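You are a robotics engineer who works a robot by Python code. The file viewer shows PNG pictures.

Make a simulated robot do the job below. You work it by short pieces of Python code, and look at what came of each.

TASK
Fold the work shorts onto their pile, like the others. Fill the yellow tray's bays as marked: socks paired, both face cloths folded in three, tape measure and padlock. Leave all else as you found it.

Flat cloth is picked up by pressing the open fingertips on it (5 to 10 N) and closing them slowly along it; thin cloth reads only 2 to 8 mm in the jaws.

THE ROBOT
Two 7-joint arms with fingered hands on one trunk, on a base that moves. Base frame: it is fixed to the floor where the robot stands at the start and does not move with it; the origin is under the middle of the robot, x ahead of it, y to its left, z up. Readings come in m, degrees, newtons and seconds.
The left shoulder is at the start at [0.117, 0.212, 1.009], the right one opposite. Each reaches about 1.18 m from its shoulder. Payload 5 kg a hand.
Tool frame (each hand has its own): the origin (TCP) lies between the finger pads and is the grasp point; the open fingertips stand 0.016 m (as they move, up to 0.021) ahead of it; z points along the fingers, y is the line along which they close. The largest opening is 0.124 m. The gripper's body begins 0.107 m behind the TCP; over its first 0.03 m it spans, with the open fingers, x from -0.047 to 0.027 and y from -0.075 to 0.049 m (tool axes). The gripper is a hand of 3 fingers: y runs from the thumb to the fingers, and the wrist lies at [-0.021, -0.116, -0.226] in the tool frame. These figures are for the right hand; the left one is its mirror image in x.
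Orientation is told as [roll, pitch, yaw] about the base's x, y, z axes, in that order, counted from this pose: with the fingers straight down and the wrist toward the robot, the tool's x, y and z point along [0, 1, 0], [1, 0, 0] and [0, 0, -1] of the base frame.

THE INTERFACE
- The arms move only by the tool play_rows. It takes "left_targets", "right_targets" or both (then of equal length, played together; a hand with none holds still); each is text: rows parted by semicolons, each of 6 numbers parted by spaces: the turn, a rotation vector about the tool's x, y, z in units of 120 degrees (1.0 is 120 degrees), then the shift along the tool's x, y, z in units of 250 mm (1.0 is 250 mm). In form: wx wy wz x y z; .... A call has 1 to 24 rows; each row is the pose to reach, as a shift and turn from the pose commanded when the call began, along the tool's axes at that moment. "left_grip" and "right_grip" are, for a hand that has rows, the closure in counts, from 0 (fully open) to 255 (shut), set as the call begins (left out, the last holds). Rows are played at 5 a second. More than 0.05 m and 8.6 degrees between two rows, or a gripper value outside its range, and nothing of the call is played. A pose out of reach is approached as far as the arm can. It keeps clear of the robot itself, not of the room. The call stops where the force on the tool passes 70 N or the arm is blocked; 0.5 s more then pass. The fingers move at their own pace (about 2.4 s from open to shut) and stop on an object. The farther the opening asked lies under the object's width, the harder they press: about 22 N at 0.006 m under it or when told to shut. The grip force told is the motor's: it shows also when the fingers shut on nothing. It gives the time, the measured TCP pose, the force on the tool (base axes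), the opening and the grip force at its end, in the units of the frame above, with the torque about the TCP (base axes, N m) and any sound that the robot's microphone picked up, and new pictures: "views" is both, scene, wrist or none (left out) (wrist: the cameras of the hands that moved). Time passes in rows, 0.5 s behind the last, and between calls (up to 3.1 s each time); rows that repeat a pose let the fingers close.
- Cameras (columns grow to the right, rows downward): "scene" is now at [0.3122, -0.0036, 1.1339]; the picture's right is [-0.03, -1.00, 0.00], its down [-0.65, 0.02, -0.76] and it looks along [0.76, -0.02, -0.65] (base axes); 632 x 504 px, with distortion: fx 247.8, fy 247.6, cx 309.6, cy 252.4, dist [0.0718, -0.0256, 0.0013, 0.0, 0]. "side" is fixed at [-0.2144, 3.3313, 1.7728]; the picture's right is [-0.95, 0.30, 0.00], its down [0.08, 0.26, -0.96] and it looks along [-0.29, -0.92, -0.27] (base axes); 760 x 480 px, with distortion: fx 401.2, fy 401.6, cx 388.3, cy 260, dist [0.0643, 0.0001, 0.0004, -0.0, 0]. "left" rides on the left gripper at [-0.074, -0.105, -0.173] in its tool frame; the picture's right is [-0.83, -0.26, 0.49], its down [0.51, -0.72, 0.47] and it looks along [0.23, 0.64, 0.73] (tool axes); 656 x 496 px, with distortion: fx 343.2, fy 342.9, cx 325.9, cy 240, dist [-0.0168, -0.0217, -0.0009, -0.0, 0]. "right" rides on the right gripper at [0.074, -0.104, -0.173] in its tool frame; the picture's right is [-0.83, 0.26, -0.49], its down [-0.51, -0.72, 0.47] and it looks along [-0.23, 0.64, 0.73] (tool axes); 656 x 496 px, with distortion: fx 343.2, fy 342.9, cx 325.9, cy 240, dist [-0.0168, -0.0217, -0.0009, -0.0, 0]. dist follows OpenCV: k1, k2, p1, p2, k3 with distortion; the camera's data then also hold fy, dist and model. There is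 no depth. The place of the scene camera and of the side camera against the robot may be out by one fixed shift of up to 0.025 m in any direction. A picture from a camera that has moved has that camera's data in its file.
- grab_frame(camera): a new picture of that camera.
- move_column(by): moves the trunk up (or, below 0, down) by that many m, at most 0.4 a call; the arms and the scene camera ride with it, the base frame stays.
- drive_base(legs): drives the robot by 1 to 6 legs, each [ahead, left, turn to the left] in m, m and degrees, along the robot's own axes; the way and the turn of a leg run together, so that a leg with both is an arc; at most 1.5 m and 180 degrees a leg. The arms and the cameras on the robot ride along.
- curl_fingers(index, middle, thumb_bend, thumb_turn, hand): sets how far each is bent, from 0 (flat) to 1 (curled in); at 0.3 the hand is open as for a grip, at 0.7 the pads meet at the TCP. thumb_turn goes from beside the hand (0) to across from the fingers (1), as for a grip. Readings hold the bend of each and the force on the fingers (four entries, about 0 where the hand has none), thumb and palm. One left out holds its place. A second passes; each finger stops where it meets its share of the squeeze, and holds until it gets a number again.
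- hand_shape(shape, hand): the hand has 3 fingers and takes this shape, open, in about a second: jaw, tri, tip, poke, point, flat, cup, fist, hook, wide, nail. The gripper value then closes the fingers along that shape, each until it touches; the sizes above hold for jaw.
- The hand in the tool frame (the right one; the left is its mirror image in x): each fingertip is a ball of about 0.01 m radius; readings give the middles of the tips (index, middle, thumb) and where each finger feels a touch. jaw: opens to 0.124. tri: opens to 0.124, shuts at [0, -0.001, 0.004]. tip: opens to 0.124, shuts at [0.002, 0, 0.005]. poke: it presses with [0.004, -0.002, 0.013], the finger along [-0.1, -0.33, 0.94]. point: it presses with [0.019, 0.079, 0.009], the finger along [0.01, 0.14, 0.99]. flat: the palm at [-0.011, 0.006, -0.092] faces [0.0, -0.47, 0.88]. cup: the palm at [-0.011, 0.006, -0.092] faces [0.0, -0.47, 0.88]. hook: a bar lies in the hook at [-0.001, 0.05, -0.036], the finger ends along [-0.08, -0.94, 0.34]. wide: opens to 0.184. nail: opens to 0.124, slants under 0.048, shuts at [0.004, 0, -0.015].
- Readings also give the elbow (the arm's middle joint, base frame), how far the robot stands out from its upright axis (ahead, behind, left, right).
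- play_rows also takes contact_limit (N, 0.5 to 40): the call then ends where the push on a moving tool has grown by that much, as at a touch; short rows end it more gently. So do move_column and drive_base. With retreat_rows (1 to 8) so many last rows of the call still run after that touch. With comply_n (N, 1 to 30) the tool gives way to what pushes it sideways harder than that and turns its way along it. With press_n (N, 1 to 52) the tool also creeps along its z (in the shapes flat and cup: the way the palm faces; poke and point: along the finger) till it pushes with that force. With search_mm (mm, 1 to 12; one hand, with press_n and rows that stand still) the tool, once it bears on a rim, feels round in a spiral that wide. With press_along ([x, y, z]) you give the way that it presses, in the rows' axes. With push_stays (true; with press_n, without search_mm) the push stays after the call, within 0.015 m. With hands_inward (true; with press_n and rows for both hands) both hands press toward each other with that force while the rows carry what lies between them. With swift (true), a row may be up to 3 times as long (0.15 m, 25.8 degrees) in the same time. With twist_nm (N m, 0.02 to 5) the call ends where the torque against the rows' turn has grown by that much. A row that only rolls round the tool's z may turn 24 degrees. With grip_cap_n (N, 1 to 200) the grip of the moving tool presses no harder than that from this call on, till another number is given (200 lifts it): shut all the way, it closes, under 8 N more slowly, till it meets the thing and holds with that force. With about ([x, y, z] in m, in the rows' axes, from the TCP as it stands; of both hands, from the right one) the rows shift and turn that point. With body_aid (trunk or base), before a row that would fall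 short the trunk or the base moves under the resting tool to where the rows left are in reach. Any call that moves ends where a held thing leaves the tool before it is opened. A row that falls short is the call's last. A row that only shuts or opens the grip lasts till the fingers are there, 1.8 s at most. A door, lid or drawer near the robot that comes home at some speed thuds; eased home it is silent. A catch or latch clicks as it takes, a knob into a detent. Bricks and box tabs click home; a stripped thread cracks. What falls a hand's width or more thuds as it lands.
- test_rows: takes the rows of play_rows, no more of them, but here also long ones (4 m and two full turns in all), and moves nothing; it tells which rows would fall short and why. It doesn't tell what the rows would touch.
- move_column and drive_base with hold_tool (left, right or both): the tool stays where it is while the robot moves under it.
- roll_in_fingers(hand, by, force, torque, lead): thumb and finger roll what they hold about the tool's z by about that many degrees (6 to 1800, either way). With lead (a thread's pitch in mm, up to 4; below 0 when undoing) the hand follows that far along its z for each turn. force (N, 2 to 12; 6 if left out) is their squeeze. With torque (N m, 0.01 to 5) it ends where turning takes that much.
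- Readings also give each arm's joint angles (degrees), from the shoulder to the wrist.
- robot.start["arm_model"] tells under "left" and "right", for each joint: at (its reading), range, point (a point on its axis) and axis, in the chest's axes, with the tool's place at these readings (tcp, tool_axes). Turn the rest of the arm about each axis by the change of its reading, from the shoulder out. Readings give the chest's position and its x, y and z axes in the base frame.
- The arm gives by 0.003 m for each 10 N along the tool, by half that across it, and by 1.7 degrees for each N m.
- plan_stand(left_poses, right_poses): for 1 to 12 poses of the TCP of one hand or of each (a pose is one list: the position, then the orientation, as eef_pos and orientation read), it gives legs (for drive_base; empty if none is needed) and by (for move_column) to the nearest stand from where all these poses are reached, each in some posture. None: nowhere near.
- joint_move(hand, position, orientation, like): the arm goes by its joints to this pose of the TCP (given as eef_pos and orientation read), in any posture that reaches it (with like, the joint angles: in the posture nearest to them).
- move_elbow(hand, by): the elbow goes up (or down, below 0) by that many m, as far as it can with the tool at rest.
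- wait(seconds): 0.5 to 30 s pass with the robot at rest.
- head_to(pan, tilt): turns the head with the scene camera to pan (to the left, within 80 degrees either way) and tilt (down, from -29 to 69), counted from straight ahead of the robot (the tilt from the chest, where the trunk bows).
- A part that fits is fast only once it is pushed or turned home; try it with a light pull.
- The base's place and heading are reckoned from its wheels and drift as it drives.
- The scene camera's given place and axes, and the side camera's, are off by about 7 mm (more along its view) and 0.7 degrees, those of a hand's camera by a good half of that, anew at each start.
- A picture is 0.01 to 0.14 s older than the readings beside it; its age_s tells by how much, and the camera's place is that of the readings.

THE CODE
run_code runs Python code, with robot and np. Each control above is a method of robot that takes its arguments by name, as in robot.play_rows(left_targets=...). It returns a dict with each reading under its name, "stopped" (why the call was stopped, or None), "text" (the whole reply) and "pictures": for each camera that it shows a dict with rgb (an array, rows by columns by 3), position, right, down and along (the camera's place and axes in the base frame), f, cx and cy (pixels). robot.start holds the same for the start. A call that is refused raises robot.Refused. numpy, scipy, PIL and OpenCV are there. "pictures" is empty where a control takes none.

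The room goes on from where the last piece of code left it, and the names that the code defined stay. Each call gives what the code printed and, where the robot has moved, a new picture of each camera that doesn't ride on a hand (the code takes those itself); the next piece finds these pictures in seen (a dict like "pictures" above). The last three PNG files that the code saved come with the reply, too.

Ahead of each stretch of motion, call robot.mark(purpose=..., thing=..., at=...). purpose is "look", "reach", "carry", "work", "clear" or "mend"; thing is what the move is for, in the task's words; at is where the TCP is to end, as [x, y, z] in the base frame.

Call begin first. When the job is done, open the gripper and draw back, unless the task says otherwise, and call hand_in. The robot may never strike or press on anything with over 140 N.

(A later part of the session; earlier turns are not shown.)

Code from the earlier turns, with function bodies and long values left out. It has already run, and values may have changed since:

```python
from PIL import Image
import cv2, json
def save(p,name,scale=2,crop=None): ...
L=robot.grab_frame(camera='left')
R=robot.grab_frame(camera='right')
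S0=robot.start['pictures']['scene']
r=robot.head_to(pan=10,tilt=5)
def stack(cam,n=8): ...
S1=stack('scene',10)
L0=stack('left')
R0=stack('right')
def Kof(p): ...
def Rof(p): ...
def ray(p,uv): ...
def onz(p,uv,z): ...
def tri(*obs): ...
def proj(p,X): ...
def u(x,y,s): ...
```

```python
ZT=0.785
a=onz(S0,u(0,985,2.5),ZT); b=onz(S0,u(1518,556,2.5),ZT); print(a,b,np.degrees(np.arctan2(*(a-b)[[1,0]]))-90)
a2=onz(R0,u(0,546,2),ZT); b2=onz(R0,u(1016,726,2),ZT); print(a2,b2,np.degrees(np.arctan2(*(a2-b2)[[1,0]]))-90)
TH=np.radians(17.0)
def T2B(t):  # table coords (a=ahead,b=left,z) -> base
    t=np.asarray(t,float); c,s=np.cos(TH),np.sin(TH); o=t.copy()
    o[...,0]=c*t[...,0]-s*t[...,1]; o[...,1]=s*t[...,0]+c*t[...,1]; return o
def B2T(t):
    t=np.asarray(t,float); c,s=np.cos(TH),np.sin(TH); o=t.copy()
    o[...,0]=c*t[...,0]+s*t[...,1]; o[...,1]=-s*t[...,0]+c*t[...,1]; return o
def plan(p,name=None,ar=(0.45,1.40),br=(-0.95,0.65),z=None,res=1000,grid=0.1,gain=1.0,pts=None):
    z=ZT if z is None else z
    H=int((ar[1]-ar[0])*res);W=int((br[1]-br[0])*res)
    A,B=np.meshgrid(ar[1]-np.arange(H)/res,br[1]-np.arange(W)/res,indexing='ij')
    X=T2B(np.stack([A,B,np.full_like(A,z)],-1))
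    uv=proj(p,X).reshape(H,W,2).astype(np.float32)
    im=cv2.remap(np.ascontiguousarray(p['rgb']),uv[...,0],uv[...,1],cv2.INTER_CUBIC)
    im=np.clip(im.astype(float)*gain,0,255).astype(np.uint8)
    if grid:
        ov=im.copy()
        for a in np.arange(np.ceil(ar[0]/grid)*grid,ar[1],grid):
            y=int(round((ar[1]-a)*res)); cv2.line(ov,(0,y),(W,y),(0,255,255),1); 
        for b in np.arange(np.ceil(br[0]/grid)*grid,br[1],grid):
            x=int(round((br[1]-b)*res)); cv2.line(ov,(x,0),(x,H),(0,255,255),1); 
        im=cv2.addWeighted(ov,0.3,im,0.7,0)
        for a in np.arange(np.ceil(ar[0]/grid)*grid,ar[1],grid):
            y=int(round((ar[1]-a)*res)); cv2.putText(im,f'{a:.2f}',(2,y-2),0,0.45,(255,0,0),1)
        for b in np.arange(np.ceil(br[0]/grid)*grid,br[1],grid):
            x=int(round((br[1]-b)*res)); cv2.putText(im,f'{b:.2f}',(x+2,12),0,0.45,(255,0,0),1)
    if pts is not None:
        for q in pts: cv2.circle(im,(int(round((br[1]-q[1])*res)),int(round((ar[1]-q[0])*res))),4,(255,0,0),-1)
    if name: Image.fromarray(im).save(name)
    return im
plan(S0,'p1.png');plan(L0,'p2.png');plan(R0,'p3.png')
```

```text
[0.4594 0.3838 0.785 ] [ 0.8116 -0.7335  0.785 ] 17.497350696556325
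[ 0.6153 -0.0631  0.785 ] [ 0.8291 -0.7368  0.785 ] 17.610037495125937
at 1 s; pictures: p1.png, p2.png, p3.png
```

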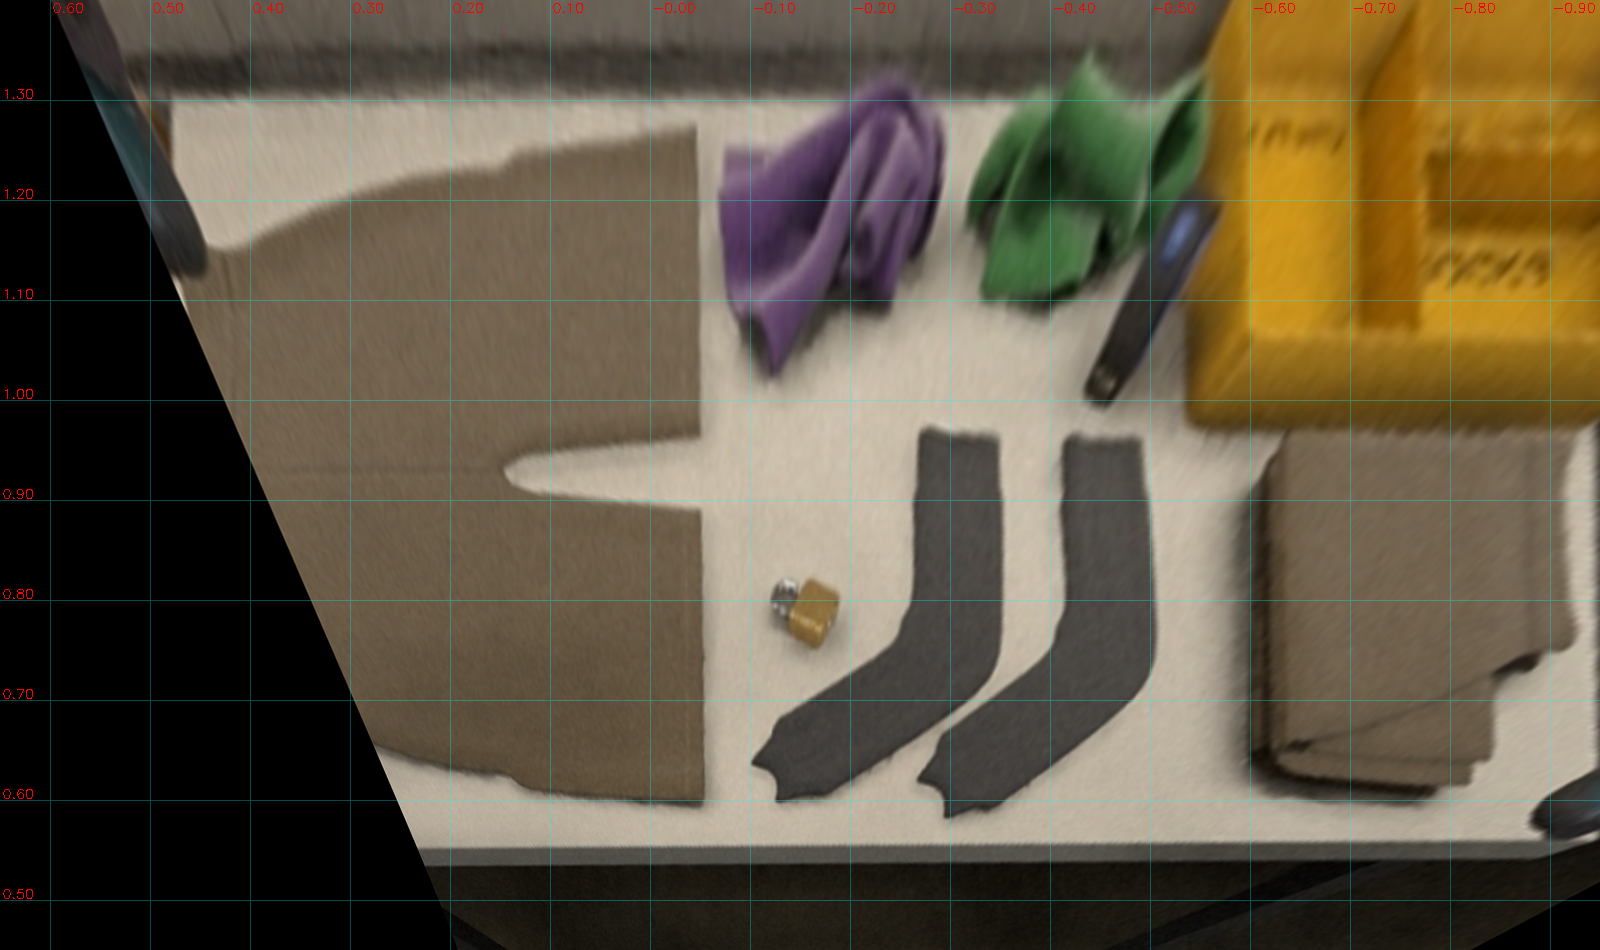

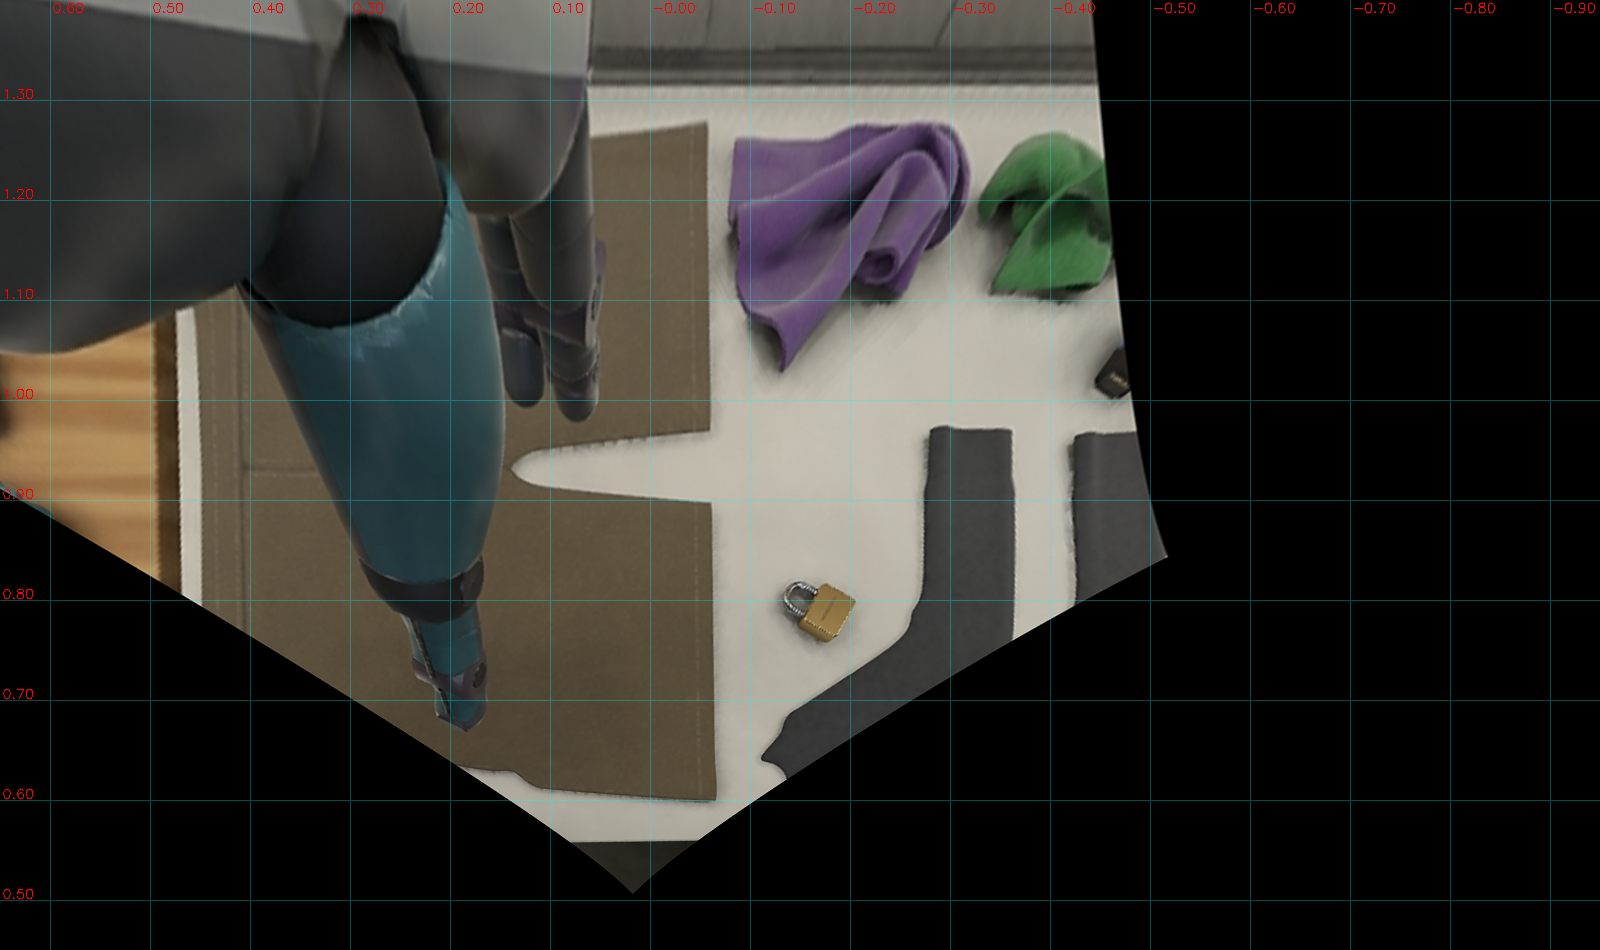

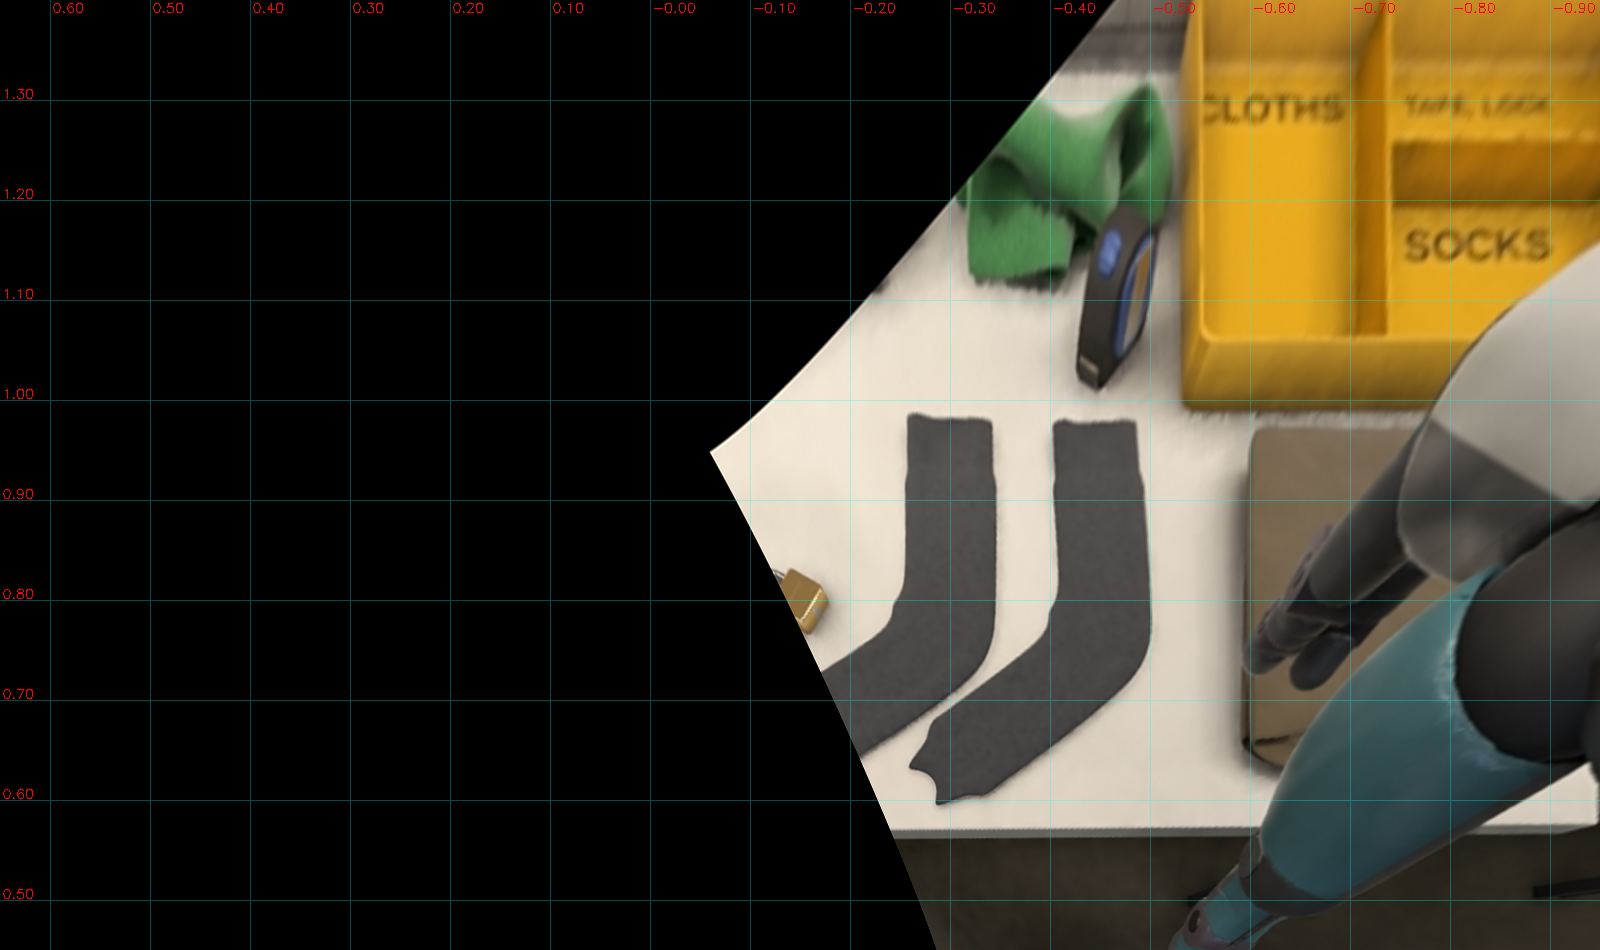

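```python
import time
from scipy.spatial.transform import Rotation as Rot, Slerp
TH=np.radians(17.5)
RREF=np.array([[0,1,0],[1,0,0],[0,0,-1.]])
def rpy2R(o): return Rot.from_euler('xyz',o,degrees=True).as_matrix()@RREF
def R2rpy(Rm): return Rot.from_matrix(Rm@RREF.T).as_euler('xyz',degrees=True)
def Rz(d): return Rot.from_euler('z',d,degrees=True).as_matrix()
def Ry(d): return Rot.from_euler('y',d,degrees=True).as_matrix()
def Rx(d): return Rot.from_euler('x',d,degrees=True).as_matrix()
def ori(yaw=0,fwd=0,left=0):
    # table-frame orientation: yaw about vertical, then fingers leaned toward +a (fwd) and toward +b (left)
    return Rx(left)@Ry(-fwd)@Rz(yaw)@RREF
def poseB(p,Rt): return list(T2B(p))+list(R2rpy(Rz(np.degrees(TH))@Rt))
for yaw in (0,45,70,90):
    Lp=[poseB([1.13,0.42,0.80],ori(-yaw)),poseB([0.93,0.42,1.0],ori(-yaw,20)),poseB([0.73,0.42,0.81],ori(-yaw,40))]
    Rp=[poseB([1.25,-0.02,0.80],ori(yaw)),poseB([0.93,-0.02,1.1],ori(yaw,20)),poseB([0.61,-0.02,0.81],ori(yaw,40))]
    r=robot.plan_stand(left_poses=Lp,right_poses=Rp); print(yaw,r['text'])
print(np.array(Lp))
```

```text
0 legs: [[0.525, 0.0, 0.0]]
by: 0.1
45 legs: [[0.6, -0.075, 0.0]]
by: 0.1
70 legs: [[0.6, -0.075, 0.0], [0.0, 0.0, 15.0]]
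by: 0.1
90 legs: [[0.675, -0.075, 0.0], [0.0, 0.0, 15.0]]
by: 0.1
[[  0.9514   0.7404   0.8      0.       0.     -72.5   ]
 [  0.7607   0.6802   1.      20.      -0.     -72.5   ]
 [  0.5699   0.6201   0.81    40.      -0.     -72.5   ]]
at 1 s; pictures: scene, side
```

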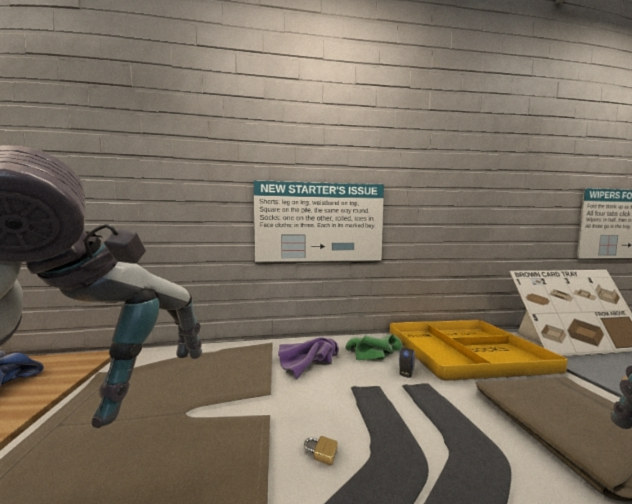

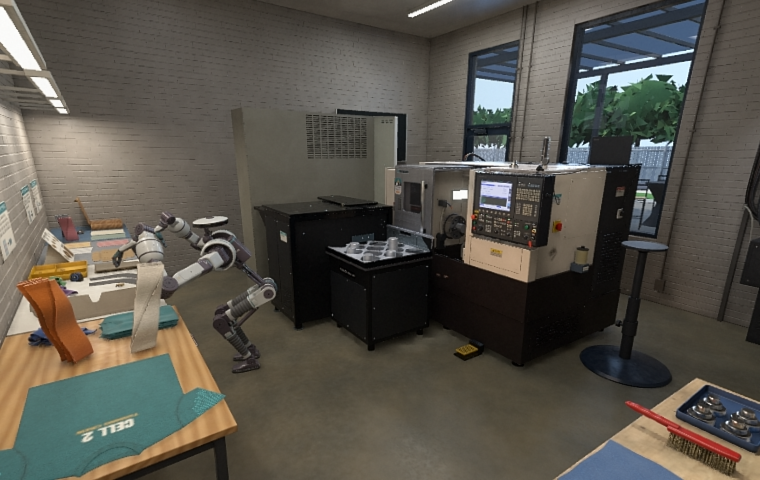

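```python
from scipy.optimize import least_squares
AM=robot.start['arm_model']
def _rot(ax,t):
    K=np.array([[0,-ax[2],ax[1]],[ax[2],0,-ax[0]],[-ax[1],ax[0],0]]); return np.eye(3)+np.sin(t)*K+(1-np.cos(t))*K@K
AMn={h:dict(at=np.array(m['at']),rng=np.array(m['range']),pt=np.array(m['point']),ax=np.array(m['axis'])/np.linalg.norm(m['axis'],axis=1)[:,None],tcp=np.array(m['tcp']),ta=np.array(m['tool_axes'])) for h,m in AM.items()}
def fk(h,q,cp,cR):
    m=AMn[h]; Rm=np.eye(3); t=np.zeros(3); pts=[]
    for i in range(7):
        pts.append(Rm@m['pt'][i]+t)
        Ri=_rot(m['ax'][i],np.radians(q[i]-m['at'][i])); t=t+Rm@(m['pt'][i]-Ri@m['pt'][i]); Rm=Rm@Ri
    return cp+cR@(Rm@m['tcp']+t), cR@Rm@m['ta'].T, cp+np.array(pts)@cR.T
st=robot.start; cp=np.array(st['chest position']); cR=np.array(st['chest axes']).T
for h in ('left','right'):
    p,Rm,pts=fk(h,st[h+'_joint angles'],cp,cR); print(p,R2rpy(Rm)); print(pts); print(Rm)
def ik(h,p,Rm,cp,cR,q0,w=0.002):
    m=AMn[h]; lo,hi=m['rng'][:,0]+1,m['rng'][:,1]-1; q0=np.clip(q0,lo+1e-3,hi-1e-3)
    def f(q):
        a,b,_=fk(h,q,cp,cR); return np.r_[(a-p)*10,Rot.from_matrix(b@Rm.T).as_rotvec()*3,np.radians(q-q0)*w*10]
    s=least_squares(f,q0,bounds=(lo,hi),x_scale=50,max_nfev=60)
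    a,b,pts=fk(h,s.x,cp,cR); return s.x,np.linalg.norm(a-p),np.degrees(np.linalg.norm(Rot.from_matrix(b@Rm.T).as_rotvec())),pts
for h in ('left','right'):
    p,Rm,pts=fk(h,np.zeros(7),np.zeros(3),np.eye(3)); print(h,p,Rm,pts)
```

```text
[0.6413 0.2949 1.0177] [ 0.3095 -0.3335  0.0605]
[[0.1174 0.1281 1.0094]
 [0.1174 0.2119 1.0094]
 [0.1937 0.3288 0.9758]
 [0.3957 0.593  0.9225]
 [0.457  0.5166 1.0307]
 [0.5242 0.3148 1.2426]
 [0.5575 0.3151 1.199 ]]
[[-0.001   1.      0.0058]
 [ 1.      0.0011  0.0054]
 [ 0.0054  0.0058 -1.    ]]
[ 0.6248 -0.3013  0.9938] [ 0.4329 -0.2242 -0.0712]
[[ 0.1174 -0.1278  1.0094]
 [ 0.1174 -0.2115  1.0094]
 [ 0.1788 -0.338   0.9804]
 [ 0.3484 -0.6255  0.9357]
 [ 0.419  -0.5423  1.0324]
 [ 0.508  -0.3242  1.2186]
 [ 0.5414 -0.3239  1.1748]]
[[ 0.0012  1.      0.0039]
 [ 1.     -0.0013  0.0075]
 [ 0.0076  0.0039 -1.    ]]
left [-0.0234  0.1904 -1.1699] [[ 0.      0.7986 -0.6019]
 [ 1.      0.0001 -0.    ]
 [-0.     -0.6019 -0.7986]] [[ 0.02    0.1279  0.    ]
 [ 0.02    0.2117  0.    ]
 [ 0.02    0.2117 -0.1435]
 [ 0.0559  0.2117 -0.4785]
 [ 0.02    0.2117 -0.6199]
 [ 0.0199  0.2116 -0.9201]
 [ 0.0199  0.2117 -0.975 ]]
right [-0.0234 -0.1902 -1.1698] [[-0.      0.7985 -0.6019]
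 [ 1.      0.0001  0.0001]
 [ 0.0001 -0.6019 -0.7985]] [[ 0.02   -0.128   0.    ]
 [ 0.02   -0.2117  0.    ]
 [ 0.02   -0.2117 -0.1436]
 [ 0.0558 -0.2117 -0.4784]
 [ 0.0199 -0.2116 -0.6198]
 [ 0.0199 -0.2116 -0.9201]
 [ 0.0199 -0.2115 -0.9751]]
at 1 s; pictures: none, as the robot has not moved
```

```python
robot.mark(purpose="reach",thing="work shorts",at=[0.64,0.29,1.24])
r=robot.move_column(by=0.22); print(r['text'])
r=robot.head_to(pan=0,tilt=52)
S2=stack('scene',4);L2=stack('left',2);R2=stack('right',2)
print({k:v for k,v in S2.items() if k!='rgb'})
save(S2,'s.png',2);plan(L2,'p2.png');plan(R2,'p3.png')
```

```text
clock: 4.7
left_eef_pos: [0.6425, 0.2953, 1.236]
left_orientation: [0.3, -0.1, 0.1]
left_contact_force: [0.1, 0.0, 0.1]
left_ft_torque: [0.0, 0.01, 0.01]
left_width: 0.1238
left_finger_force: 0.1
left_shape: jaw
left_bend: [0.3, 0.3, 0.3, 0.97]
left_finger forces: [0.1, 0.0, 0.0, 0.1, 0.0, 0.0]
left_fingertips: [[-0.0091, 0.0701, 0.0042], [0.0161, 0.0714, 0.0052], [-0.0002, -0.072, 0.002]]
left_joint angles: [95.4, 50.7, -25.1, 120.6, 64.4, -115.2, 43.4]
left_elbow: [0.377, 0.5721, 1.133]
right_eef_pos: [0.6252, -0.3015, 1.212]
right_orientation: [0.3, 0.0, 0.0]
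right_contact_force: [0.3, -0.2, 0.0]
right_ft_torque: [0.02, 0.04, 0.02]
right_width: 0.1238
right_finger_force: 0.0
right_shape: jaw
right_bend: [0.3, 0.3, 0.3, 0.97]
right_finger forces: [0.1, 0.1, 0.0, 0.0, 0.1, 0.0]
right_fingertips: [[0.0084, 0.0704, 0.0048], [-0.0166, 0.0722, 0.0046], [0.0001, -0.0722, 0.0014]]
right_joint angles: [99.8, 61.9, -36.5, 124.0, -108.4, 103.5, -131.5]
right_elbow: [0.3152, -0.6239, 1.1749]
trunk travel left (down, up): [-0.42, 0.143]
robot x, y, heading: [0.0007, 0.0007, -0.1]
stands out: [0.74, 0.26, 0.67, 0.72]
chest position: [0.0577, -0.0001, 1.2347]
chest axes: [[0.8805, 0.0, -0.474], [0.0, 1.0, 0.0], [0.474, 0.0, 0.8805]]
head pan, tilt: [10.0, 5.0]
{'position': array([ 0.236 , -0.0001,  1.3447]), 'right': array([-0.0003, -1.    ,  0.    ]), 'down': array([-0.7872,  0.0003, -0.6167]), 'along': array([ 0.6167, -0.0002, -0.7872]), 'f': 247.8, 'cx': 309.6, 'cy': 252.4, 'fy': 247.6, 'dist': array([ 0.0718, -0.0256,  0.0013,  0.    ,  0.    ]), 'model': 'radial', 'age_s': 0.124}
at 6 s; pictures: scene, side, s.png, p2.png, p3.png
```

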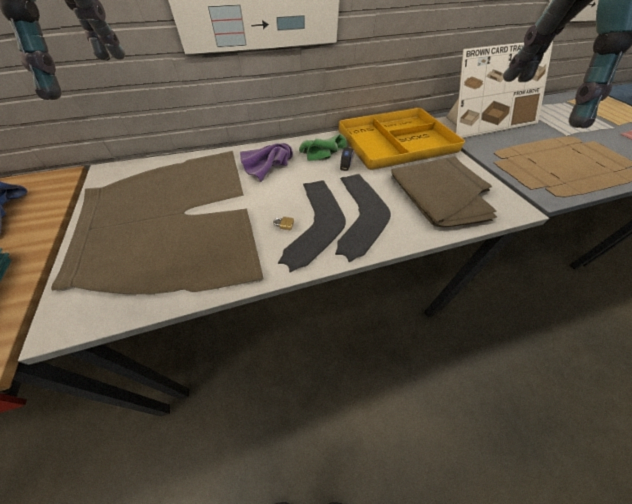

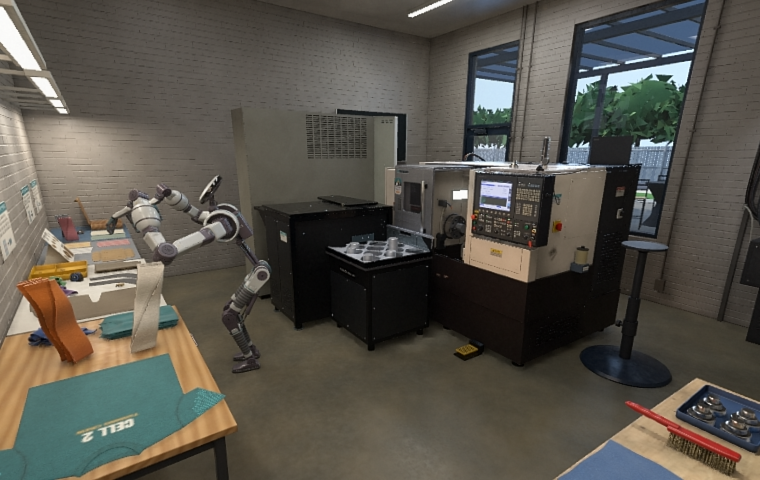

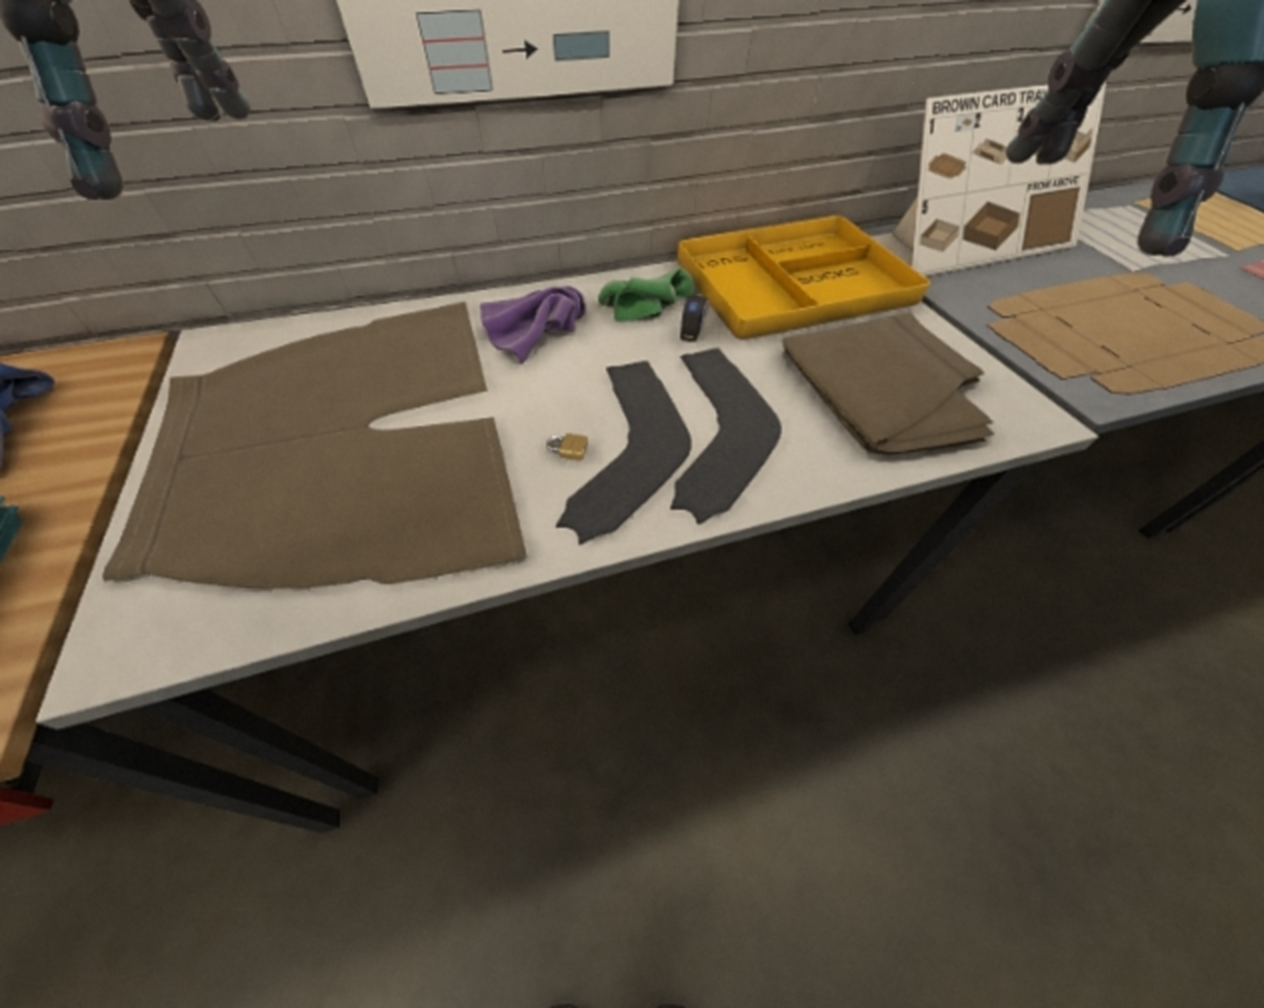

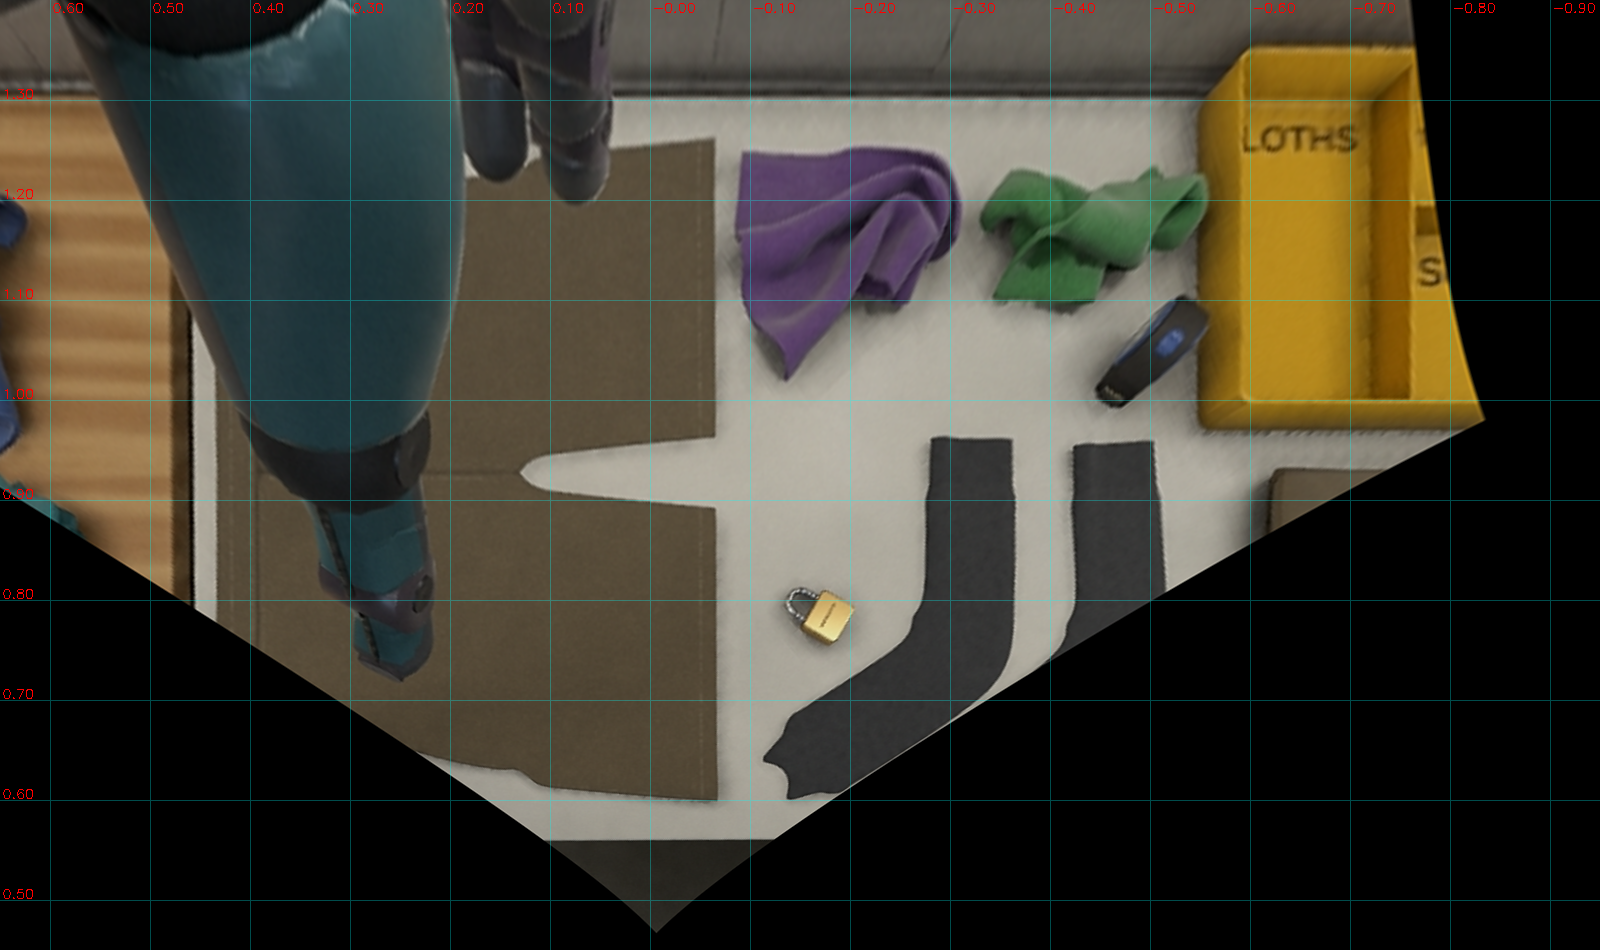

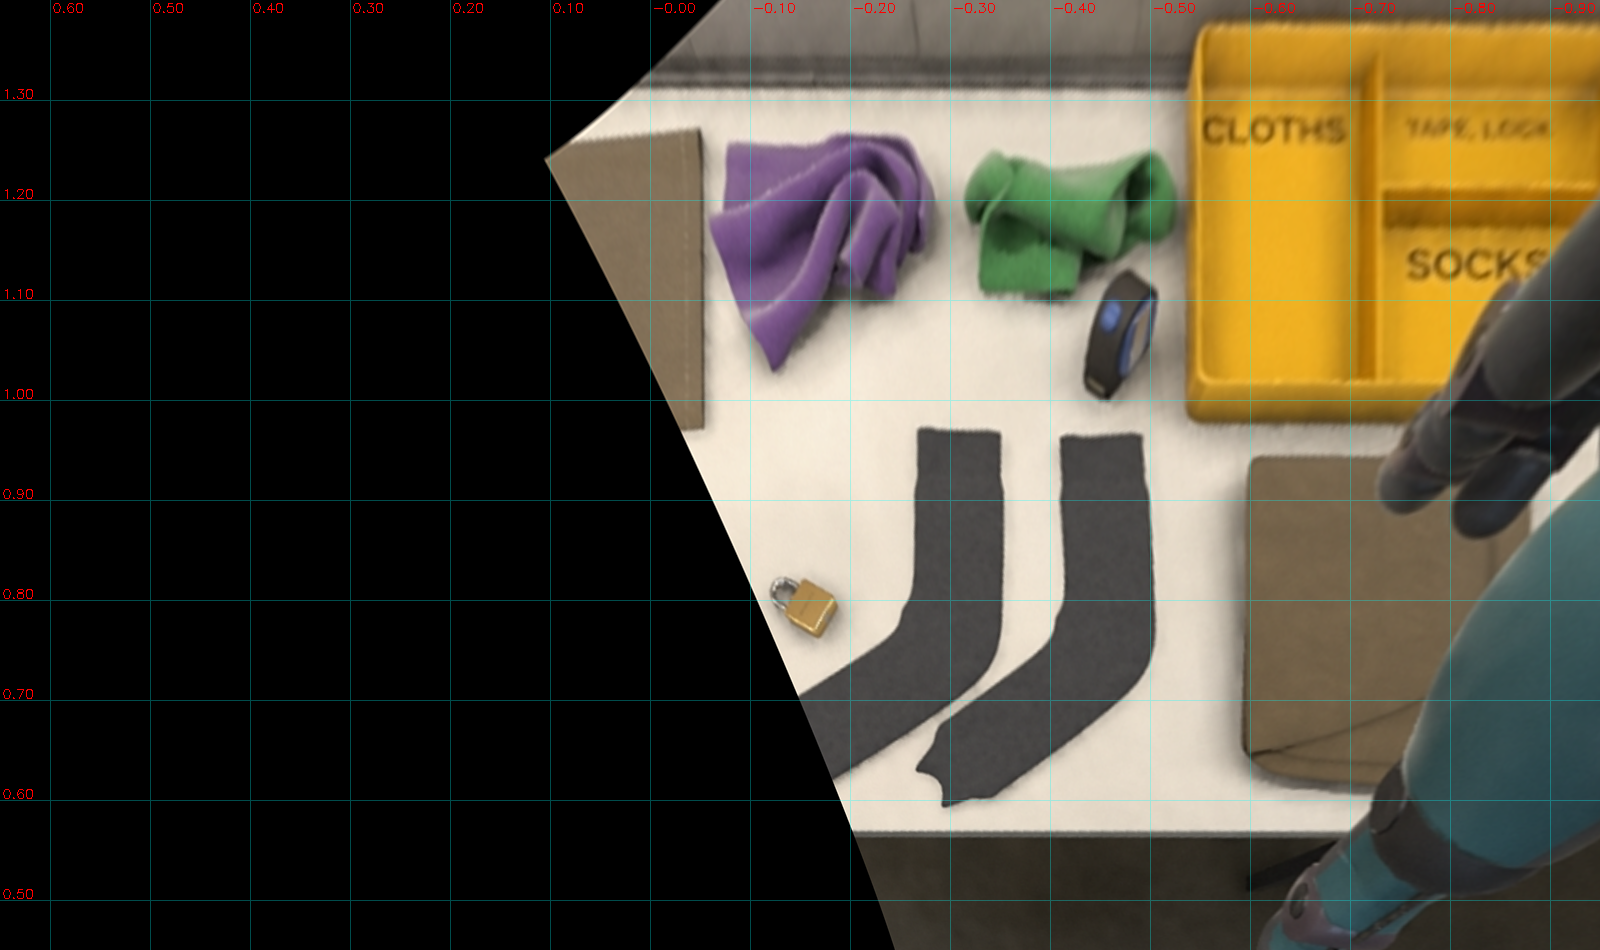

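```python
im=plan(S2,'p1.png')
def chestT(a0,b0,dz=0.22):
    tilt=40-(11.7/0.22)*dz; x=0.1021-(0.0444/0.22)*dz; z=1.0223+dz*0.965
    return np.array([a0+x,b0,z]),Ry(tilt)
qL=np.array(r['left_joint angles']);qR=np.array(r['right_joint angles'])
def chain(h,poses,cp,cR,q):
    out=[]
    for p,Rm in poses:
        q,e,ea,pts=ik(h,np.array(p),Rm,cp,cR,q); q,e,ea,pts=ik(h,np.array(p),Rm,cp,cR,q); out.append((q,e,ea,pts))
    return out
for dz in (0.22,0.12):
  for a0 in (0.25,0.32):
    cp,cR=chestT(a0,0.17,dz)
    for yaw in (0,45,90):
        o=chain('right',[([0.95,-0.1,1.0],ori(yaw/2)),([1.24,-0.03,0.80],ori(yaw)),([0.93,-0.03,1.1],ori(yaw,20)),([0.61,-0.03,0.81],ori(yaw,20)),([0.61,-0.03,0.81],ori(yaw,40))],cp,cR,qR)
        print(dz,a0,yaw)
        for q,e,ea,pts in o[1:]: print('   ',q.round(),round(e,3),round(ea,1),'elbow',pts[3].round(2))
```

```text
0.22 0.25 0
    [  89.   27.  -58.   63. -140.   60. -148.] 0.0 0.0 elbow [ 0.72 -0.23  1.03]
    [  86.   56.  -45.  135. -144.   89. -120.] 0.0 0.0 elbow [ 0.58 -0.42  1.09]
    [ -22.   18.    7.  143. -163.   29. -171.] 0.077 11.6 elbow [ 0.   -0.19  0.91]
    [ -30.   17.    8.  143. -163.    6. -171.] 0.041 11.9 elbow [-0.05 -0.19  0.96]
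0.22 0.25 45
    [ 122.   31. -127.   70.  -90.   18. -171.] 0.035 13.7 elbow [ 0.75 -0.26  1.23]
    [ 148.   68. -115.  127. -110.   39. -158.] 0.0 0.0 elbow [ 0.51 -0.47  1.32]
    [ 127.   98. -146.  143. -163.   14. -151.] 0.057 11.2 elbow [ 0.29 -0.52  1.19]
    [ 126.  114. -146.  143. -163.   -2. -171.] 0.078 14.9 elbow [ 0.16 -0.49  1.17]
0.22 0.25 90
    [ 105.   10. -146.    3. -163.  -79. -108.] 0.022 12.7 elbow [ 0.78 -0.1   1.09]
    [ 124.   13. -146.    3. -163. -114. -101.] 0.225 33.0 elbow [ 0.8  -0.13  1.24]
    [ 125.   75. -146.  143. -162.   21. -171.] 0.055 3.7 elbow [ 0.47 -0.5   1.21]
    [ 130.   74. -146.  143. -163.   22. -171.] 0.071 14.3 elbow [ 0.48 -0.5   1.23]
0.22 0.32 0
    [  84.   34.  -59.   79. -142.   65. -140.] 0.0 0.0 elbow [ 0.75 -0.29  1.01]
    [  84.   59.  -42.  143. -141.   94. -117.] 0.007 0.9 elbow [ 0.63 -0.44  1.1 ]
    [ -38.   18.    8.  143. -163.   11. -171.] 0.081 14.0 elbow [-0.   -0.2   1.01]
    [ -43.   17.    9.  143. -163.   -7. -171.] 0.046 12.6 elbow [-0.02 -0.18  1.04]
0.22 0.32 45
    [ 125.   35. -129.   79.  -90.   18. -171.] 0.023 9.4 elbow [ 0.8  -0.29  1.25]
    [ 150.   74. -115.  137. -113.   44. -155.] 0.0 0.0 elbow [ 0.54 -0.49  1.3 ]
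    [ 118.  109. -146.  143. -163.    2. -164.] 0.074 13.5 elbow [ 0.26 -0.5   1.2 ]
    [ 119.  118. -146.  143. -163.   -8. -171.] 0.082 18.0 elbow [ 0.19 -0.47  1.19]
0.22 0.32 90
    [ 104.   10. -146.    3. -163.  -85. -108.] 0.018 12.3 elbow [ 0.85 -0.11  1.08]
    [ 169.   55. -145.  136. -118.   24. -171.] 0.075 16.9 elbow [ 0.6  -0.42  1.43]
    [ 120.   76. -146.  143. -163.   18. -171.] 0.087 7.2 elbow [ 0.53 -0.5   1.2 ]
    [ 125.   75. -146.  143. -163.   19. -171.] 0.107 19.7 elbow [ 0.54 -0.5   1.21]
0.12 0.25 0
    [  97.   30.  -55.   72. -138.   70. -146.] 0.0 0.0 elbow [ 0.74 -0.26  0.96]
    [ 101.   53.  -41.  134. -133.   98. -122.] 0.0 0.0 elbow [ 0.64 -0.41  1.04]
    [ -24.   20.    9.  143. -163.   12. -171.] 0.14 19.8 elbow [-0.01 -0.21  0.85]
    [ -30.   18.   10.  143. -163.   -8. -171.] 0.089 16.2 elbow [-0.04 -0.2   0.89]
0.12 0.25 45
    [ 133.   36. -121.   77.  -90.   27. -171.] 0.032 13.0 elbow [ 0.75 -0.29  1.18]
    [ 160.   68. -109.  126.  -97.   47. -164.] 0.0 0.0 elbow [ 0.52 -0.47  1.24]
    [  87.  100.  -96.  143. -163.    3. -144.] 0.102 15.8 elbow [ 0.3  -0.52  1.15]
    [ 133.  118. -146.  143. -163.  -10. -171.] 0.092 16.3 elbow [ 0.15 -0.47  1.06]
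0.12 0.25 90
    [ 116.   10. -146.    3. -163.  -87. -104.] 0.005 13.4 elbow [ 0.81 -0.11  1.04]
    [ 169.   49. -146.  105. -163.  -35. -122.] 0.115 26.6 elbow [ 0.6  -0.39  1.34]
    [ 143.   66. -146.  143. -143.   21. -171.] 0.133 6.3 elbow [ 0.56 -0.47  1.17]
    [ 140.   78. -146.  143. -163.   14. -171.] 0.134 13.6 elbow [ 0.47 -0.51  1.13]
0.12 0.32 0
    [  93.   37.  -55.   87. -139.   74. -140.] 0.0 0.0 elbow [ 0.77 -0.3   0.94]
    [ 102.   57.  -39.  143. -129.  102. -117.] 0.001 0.1 elbow [ 0.69 -0.43  1.05]
    [ 118.  133. -146.  143. -135.  -14. -171.] 0.149 25.2 elbow [ 0.1  -0.41  1.13]
    [ 116.  139. -146.  143. -144.  -29. -171.] 0.139 21.6 elbow [ 0.07 -0.37  1.14]
0.12 0.32 45
    [ 136.   41. -123.   86.  -90.   28. -171.] 0.021 8.9 elbow [ 0.79 -0.33  1.19]
    [ 163.   74. -108.  135.  -97.   52. -160.] 0.0 0.0 elbow [ 0.55 -0.49  1.22]
    [ 111.  114. -135.  143. -163.  -12. -164.] 0.119 19.1 elbow [ 0.24 -0.49  1.14]
    [ 120.  123. -142.  143. -163.  -20. -171.] 0.105 20.0 elbow [ 0.17 -0.46  1.11]
0.12 0.32 90
    [ 130.   22. -146.   42. -163.  -69. -110.] 0.025 16.5 elbow [ 0.87 -0.2   1.15]
    [ 169.   60. -144.  127. -163.   -7. -133.] 0.148 27.9 elbow [ 0.61 -0.45  1.29]
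    [ 128.   80. -146.  143. -163.    9. -171.] 0.161 13.7 elbow [ 0.52 -0.51  1.11]
    [ 134.   80. -146.  143. -163.   10. -171.] 0.172 20.1 elbow [ 0.52 -0.51  1.12]
at 6 s; pictures: p1.png
```

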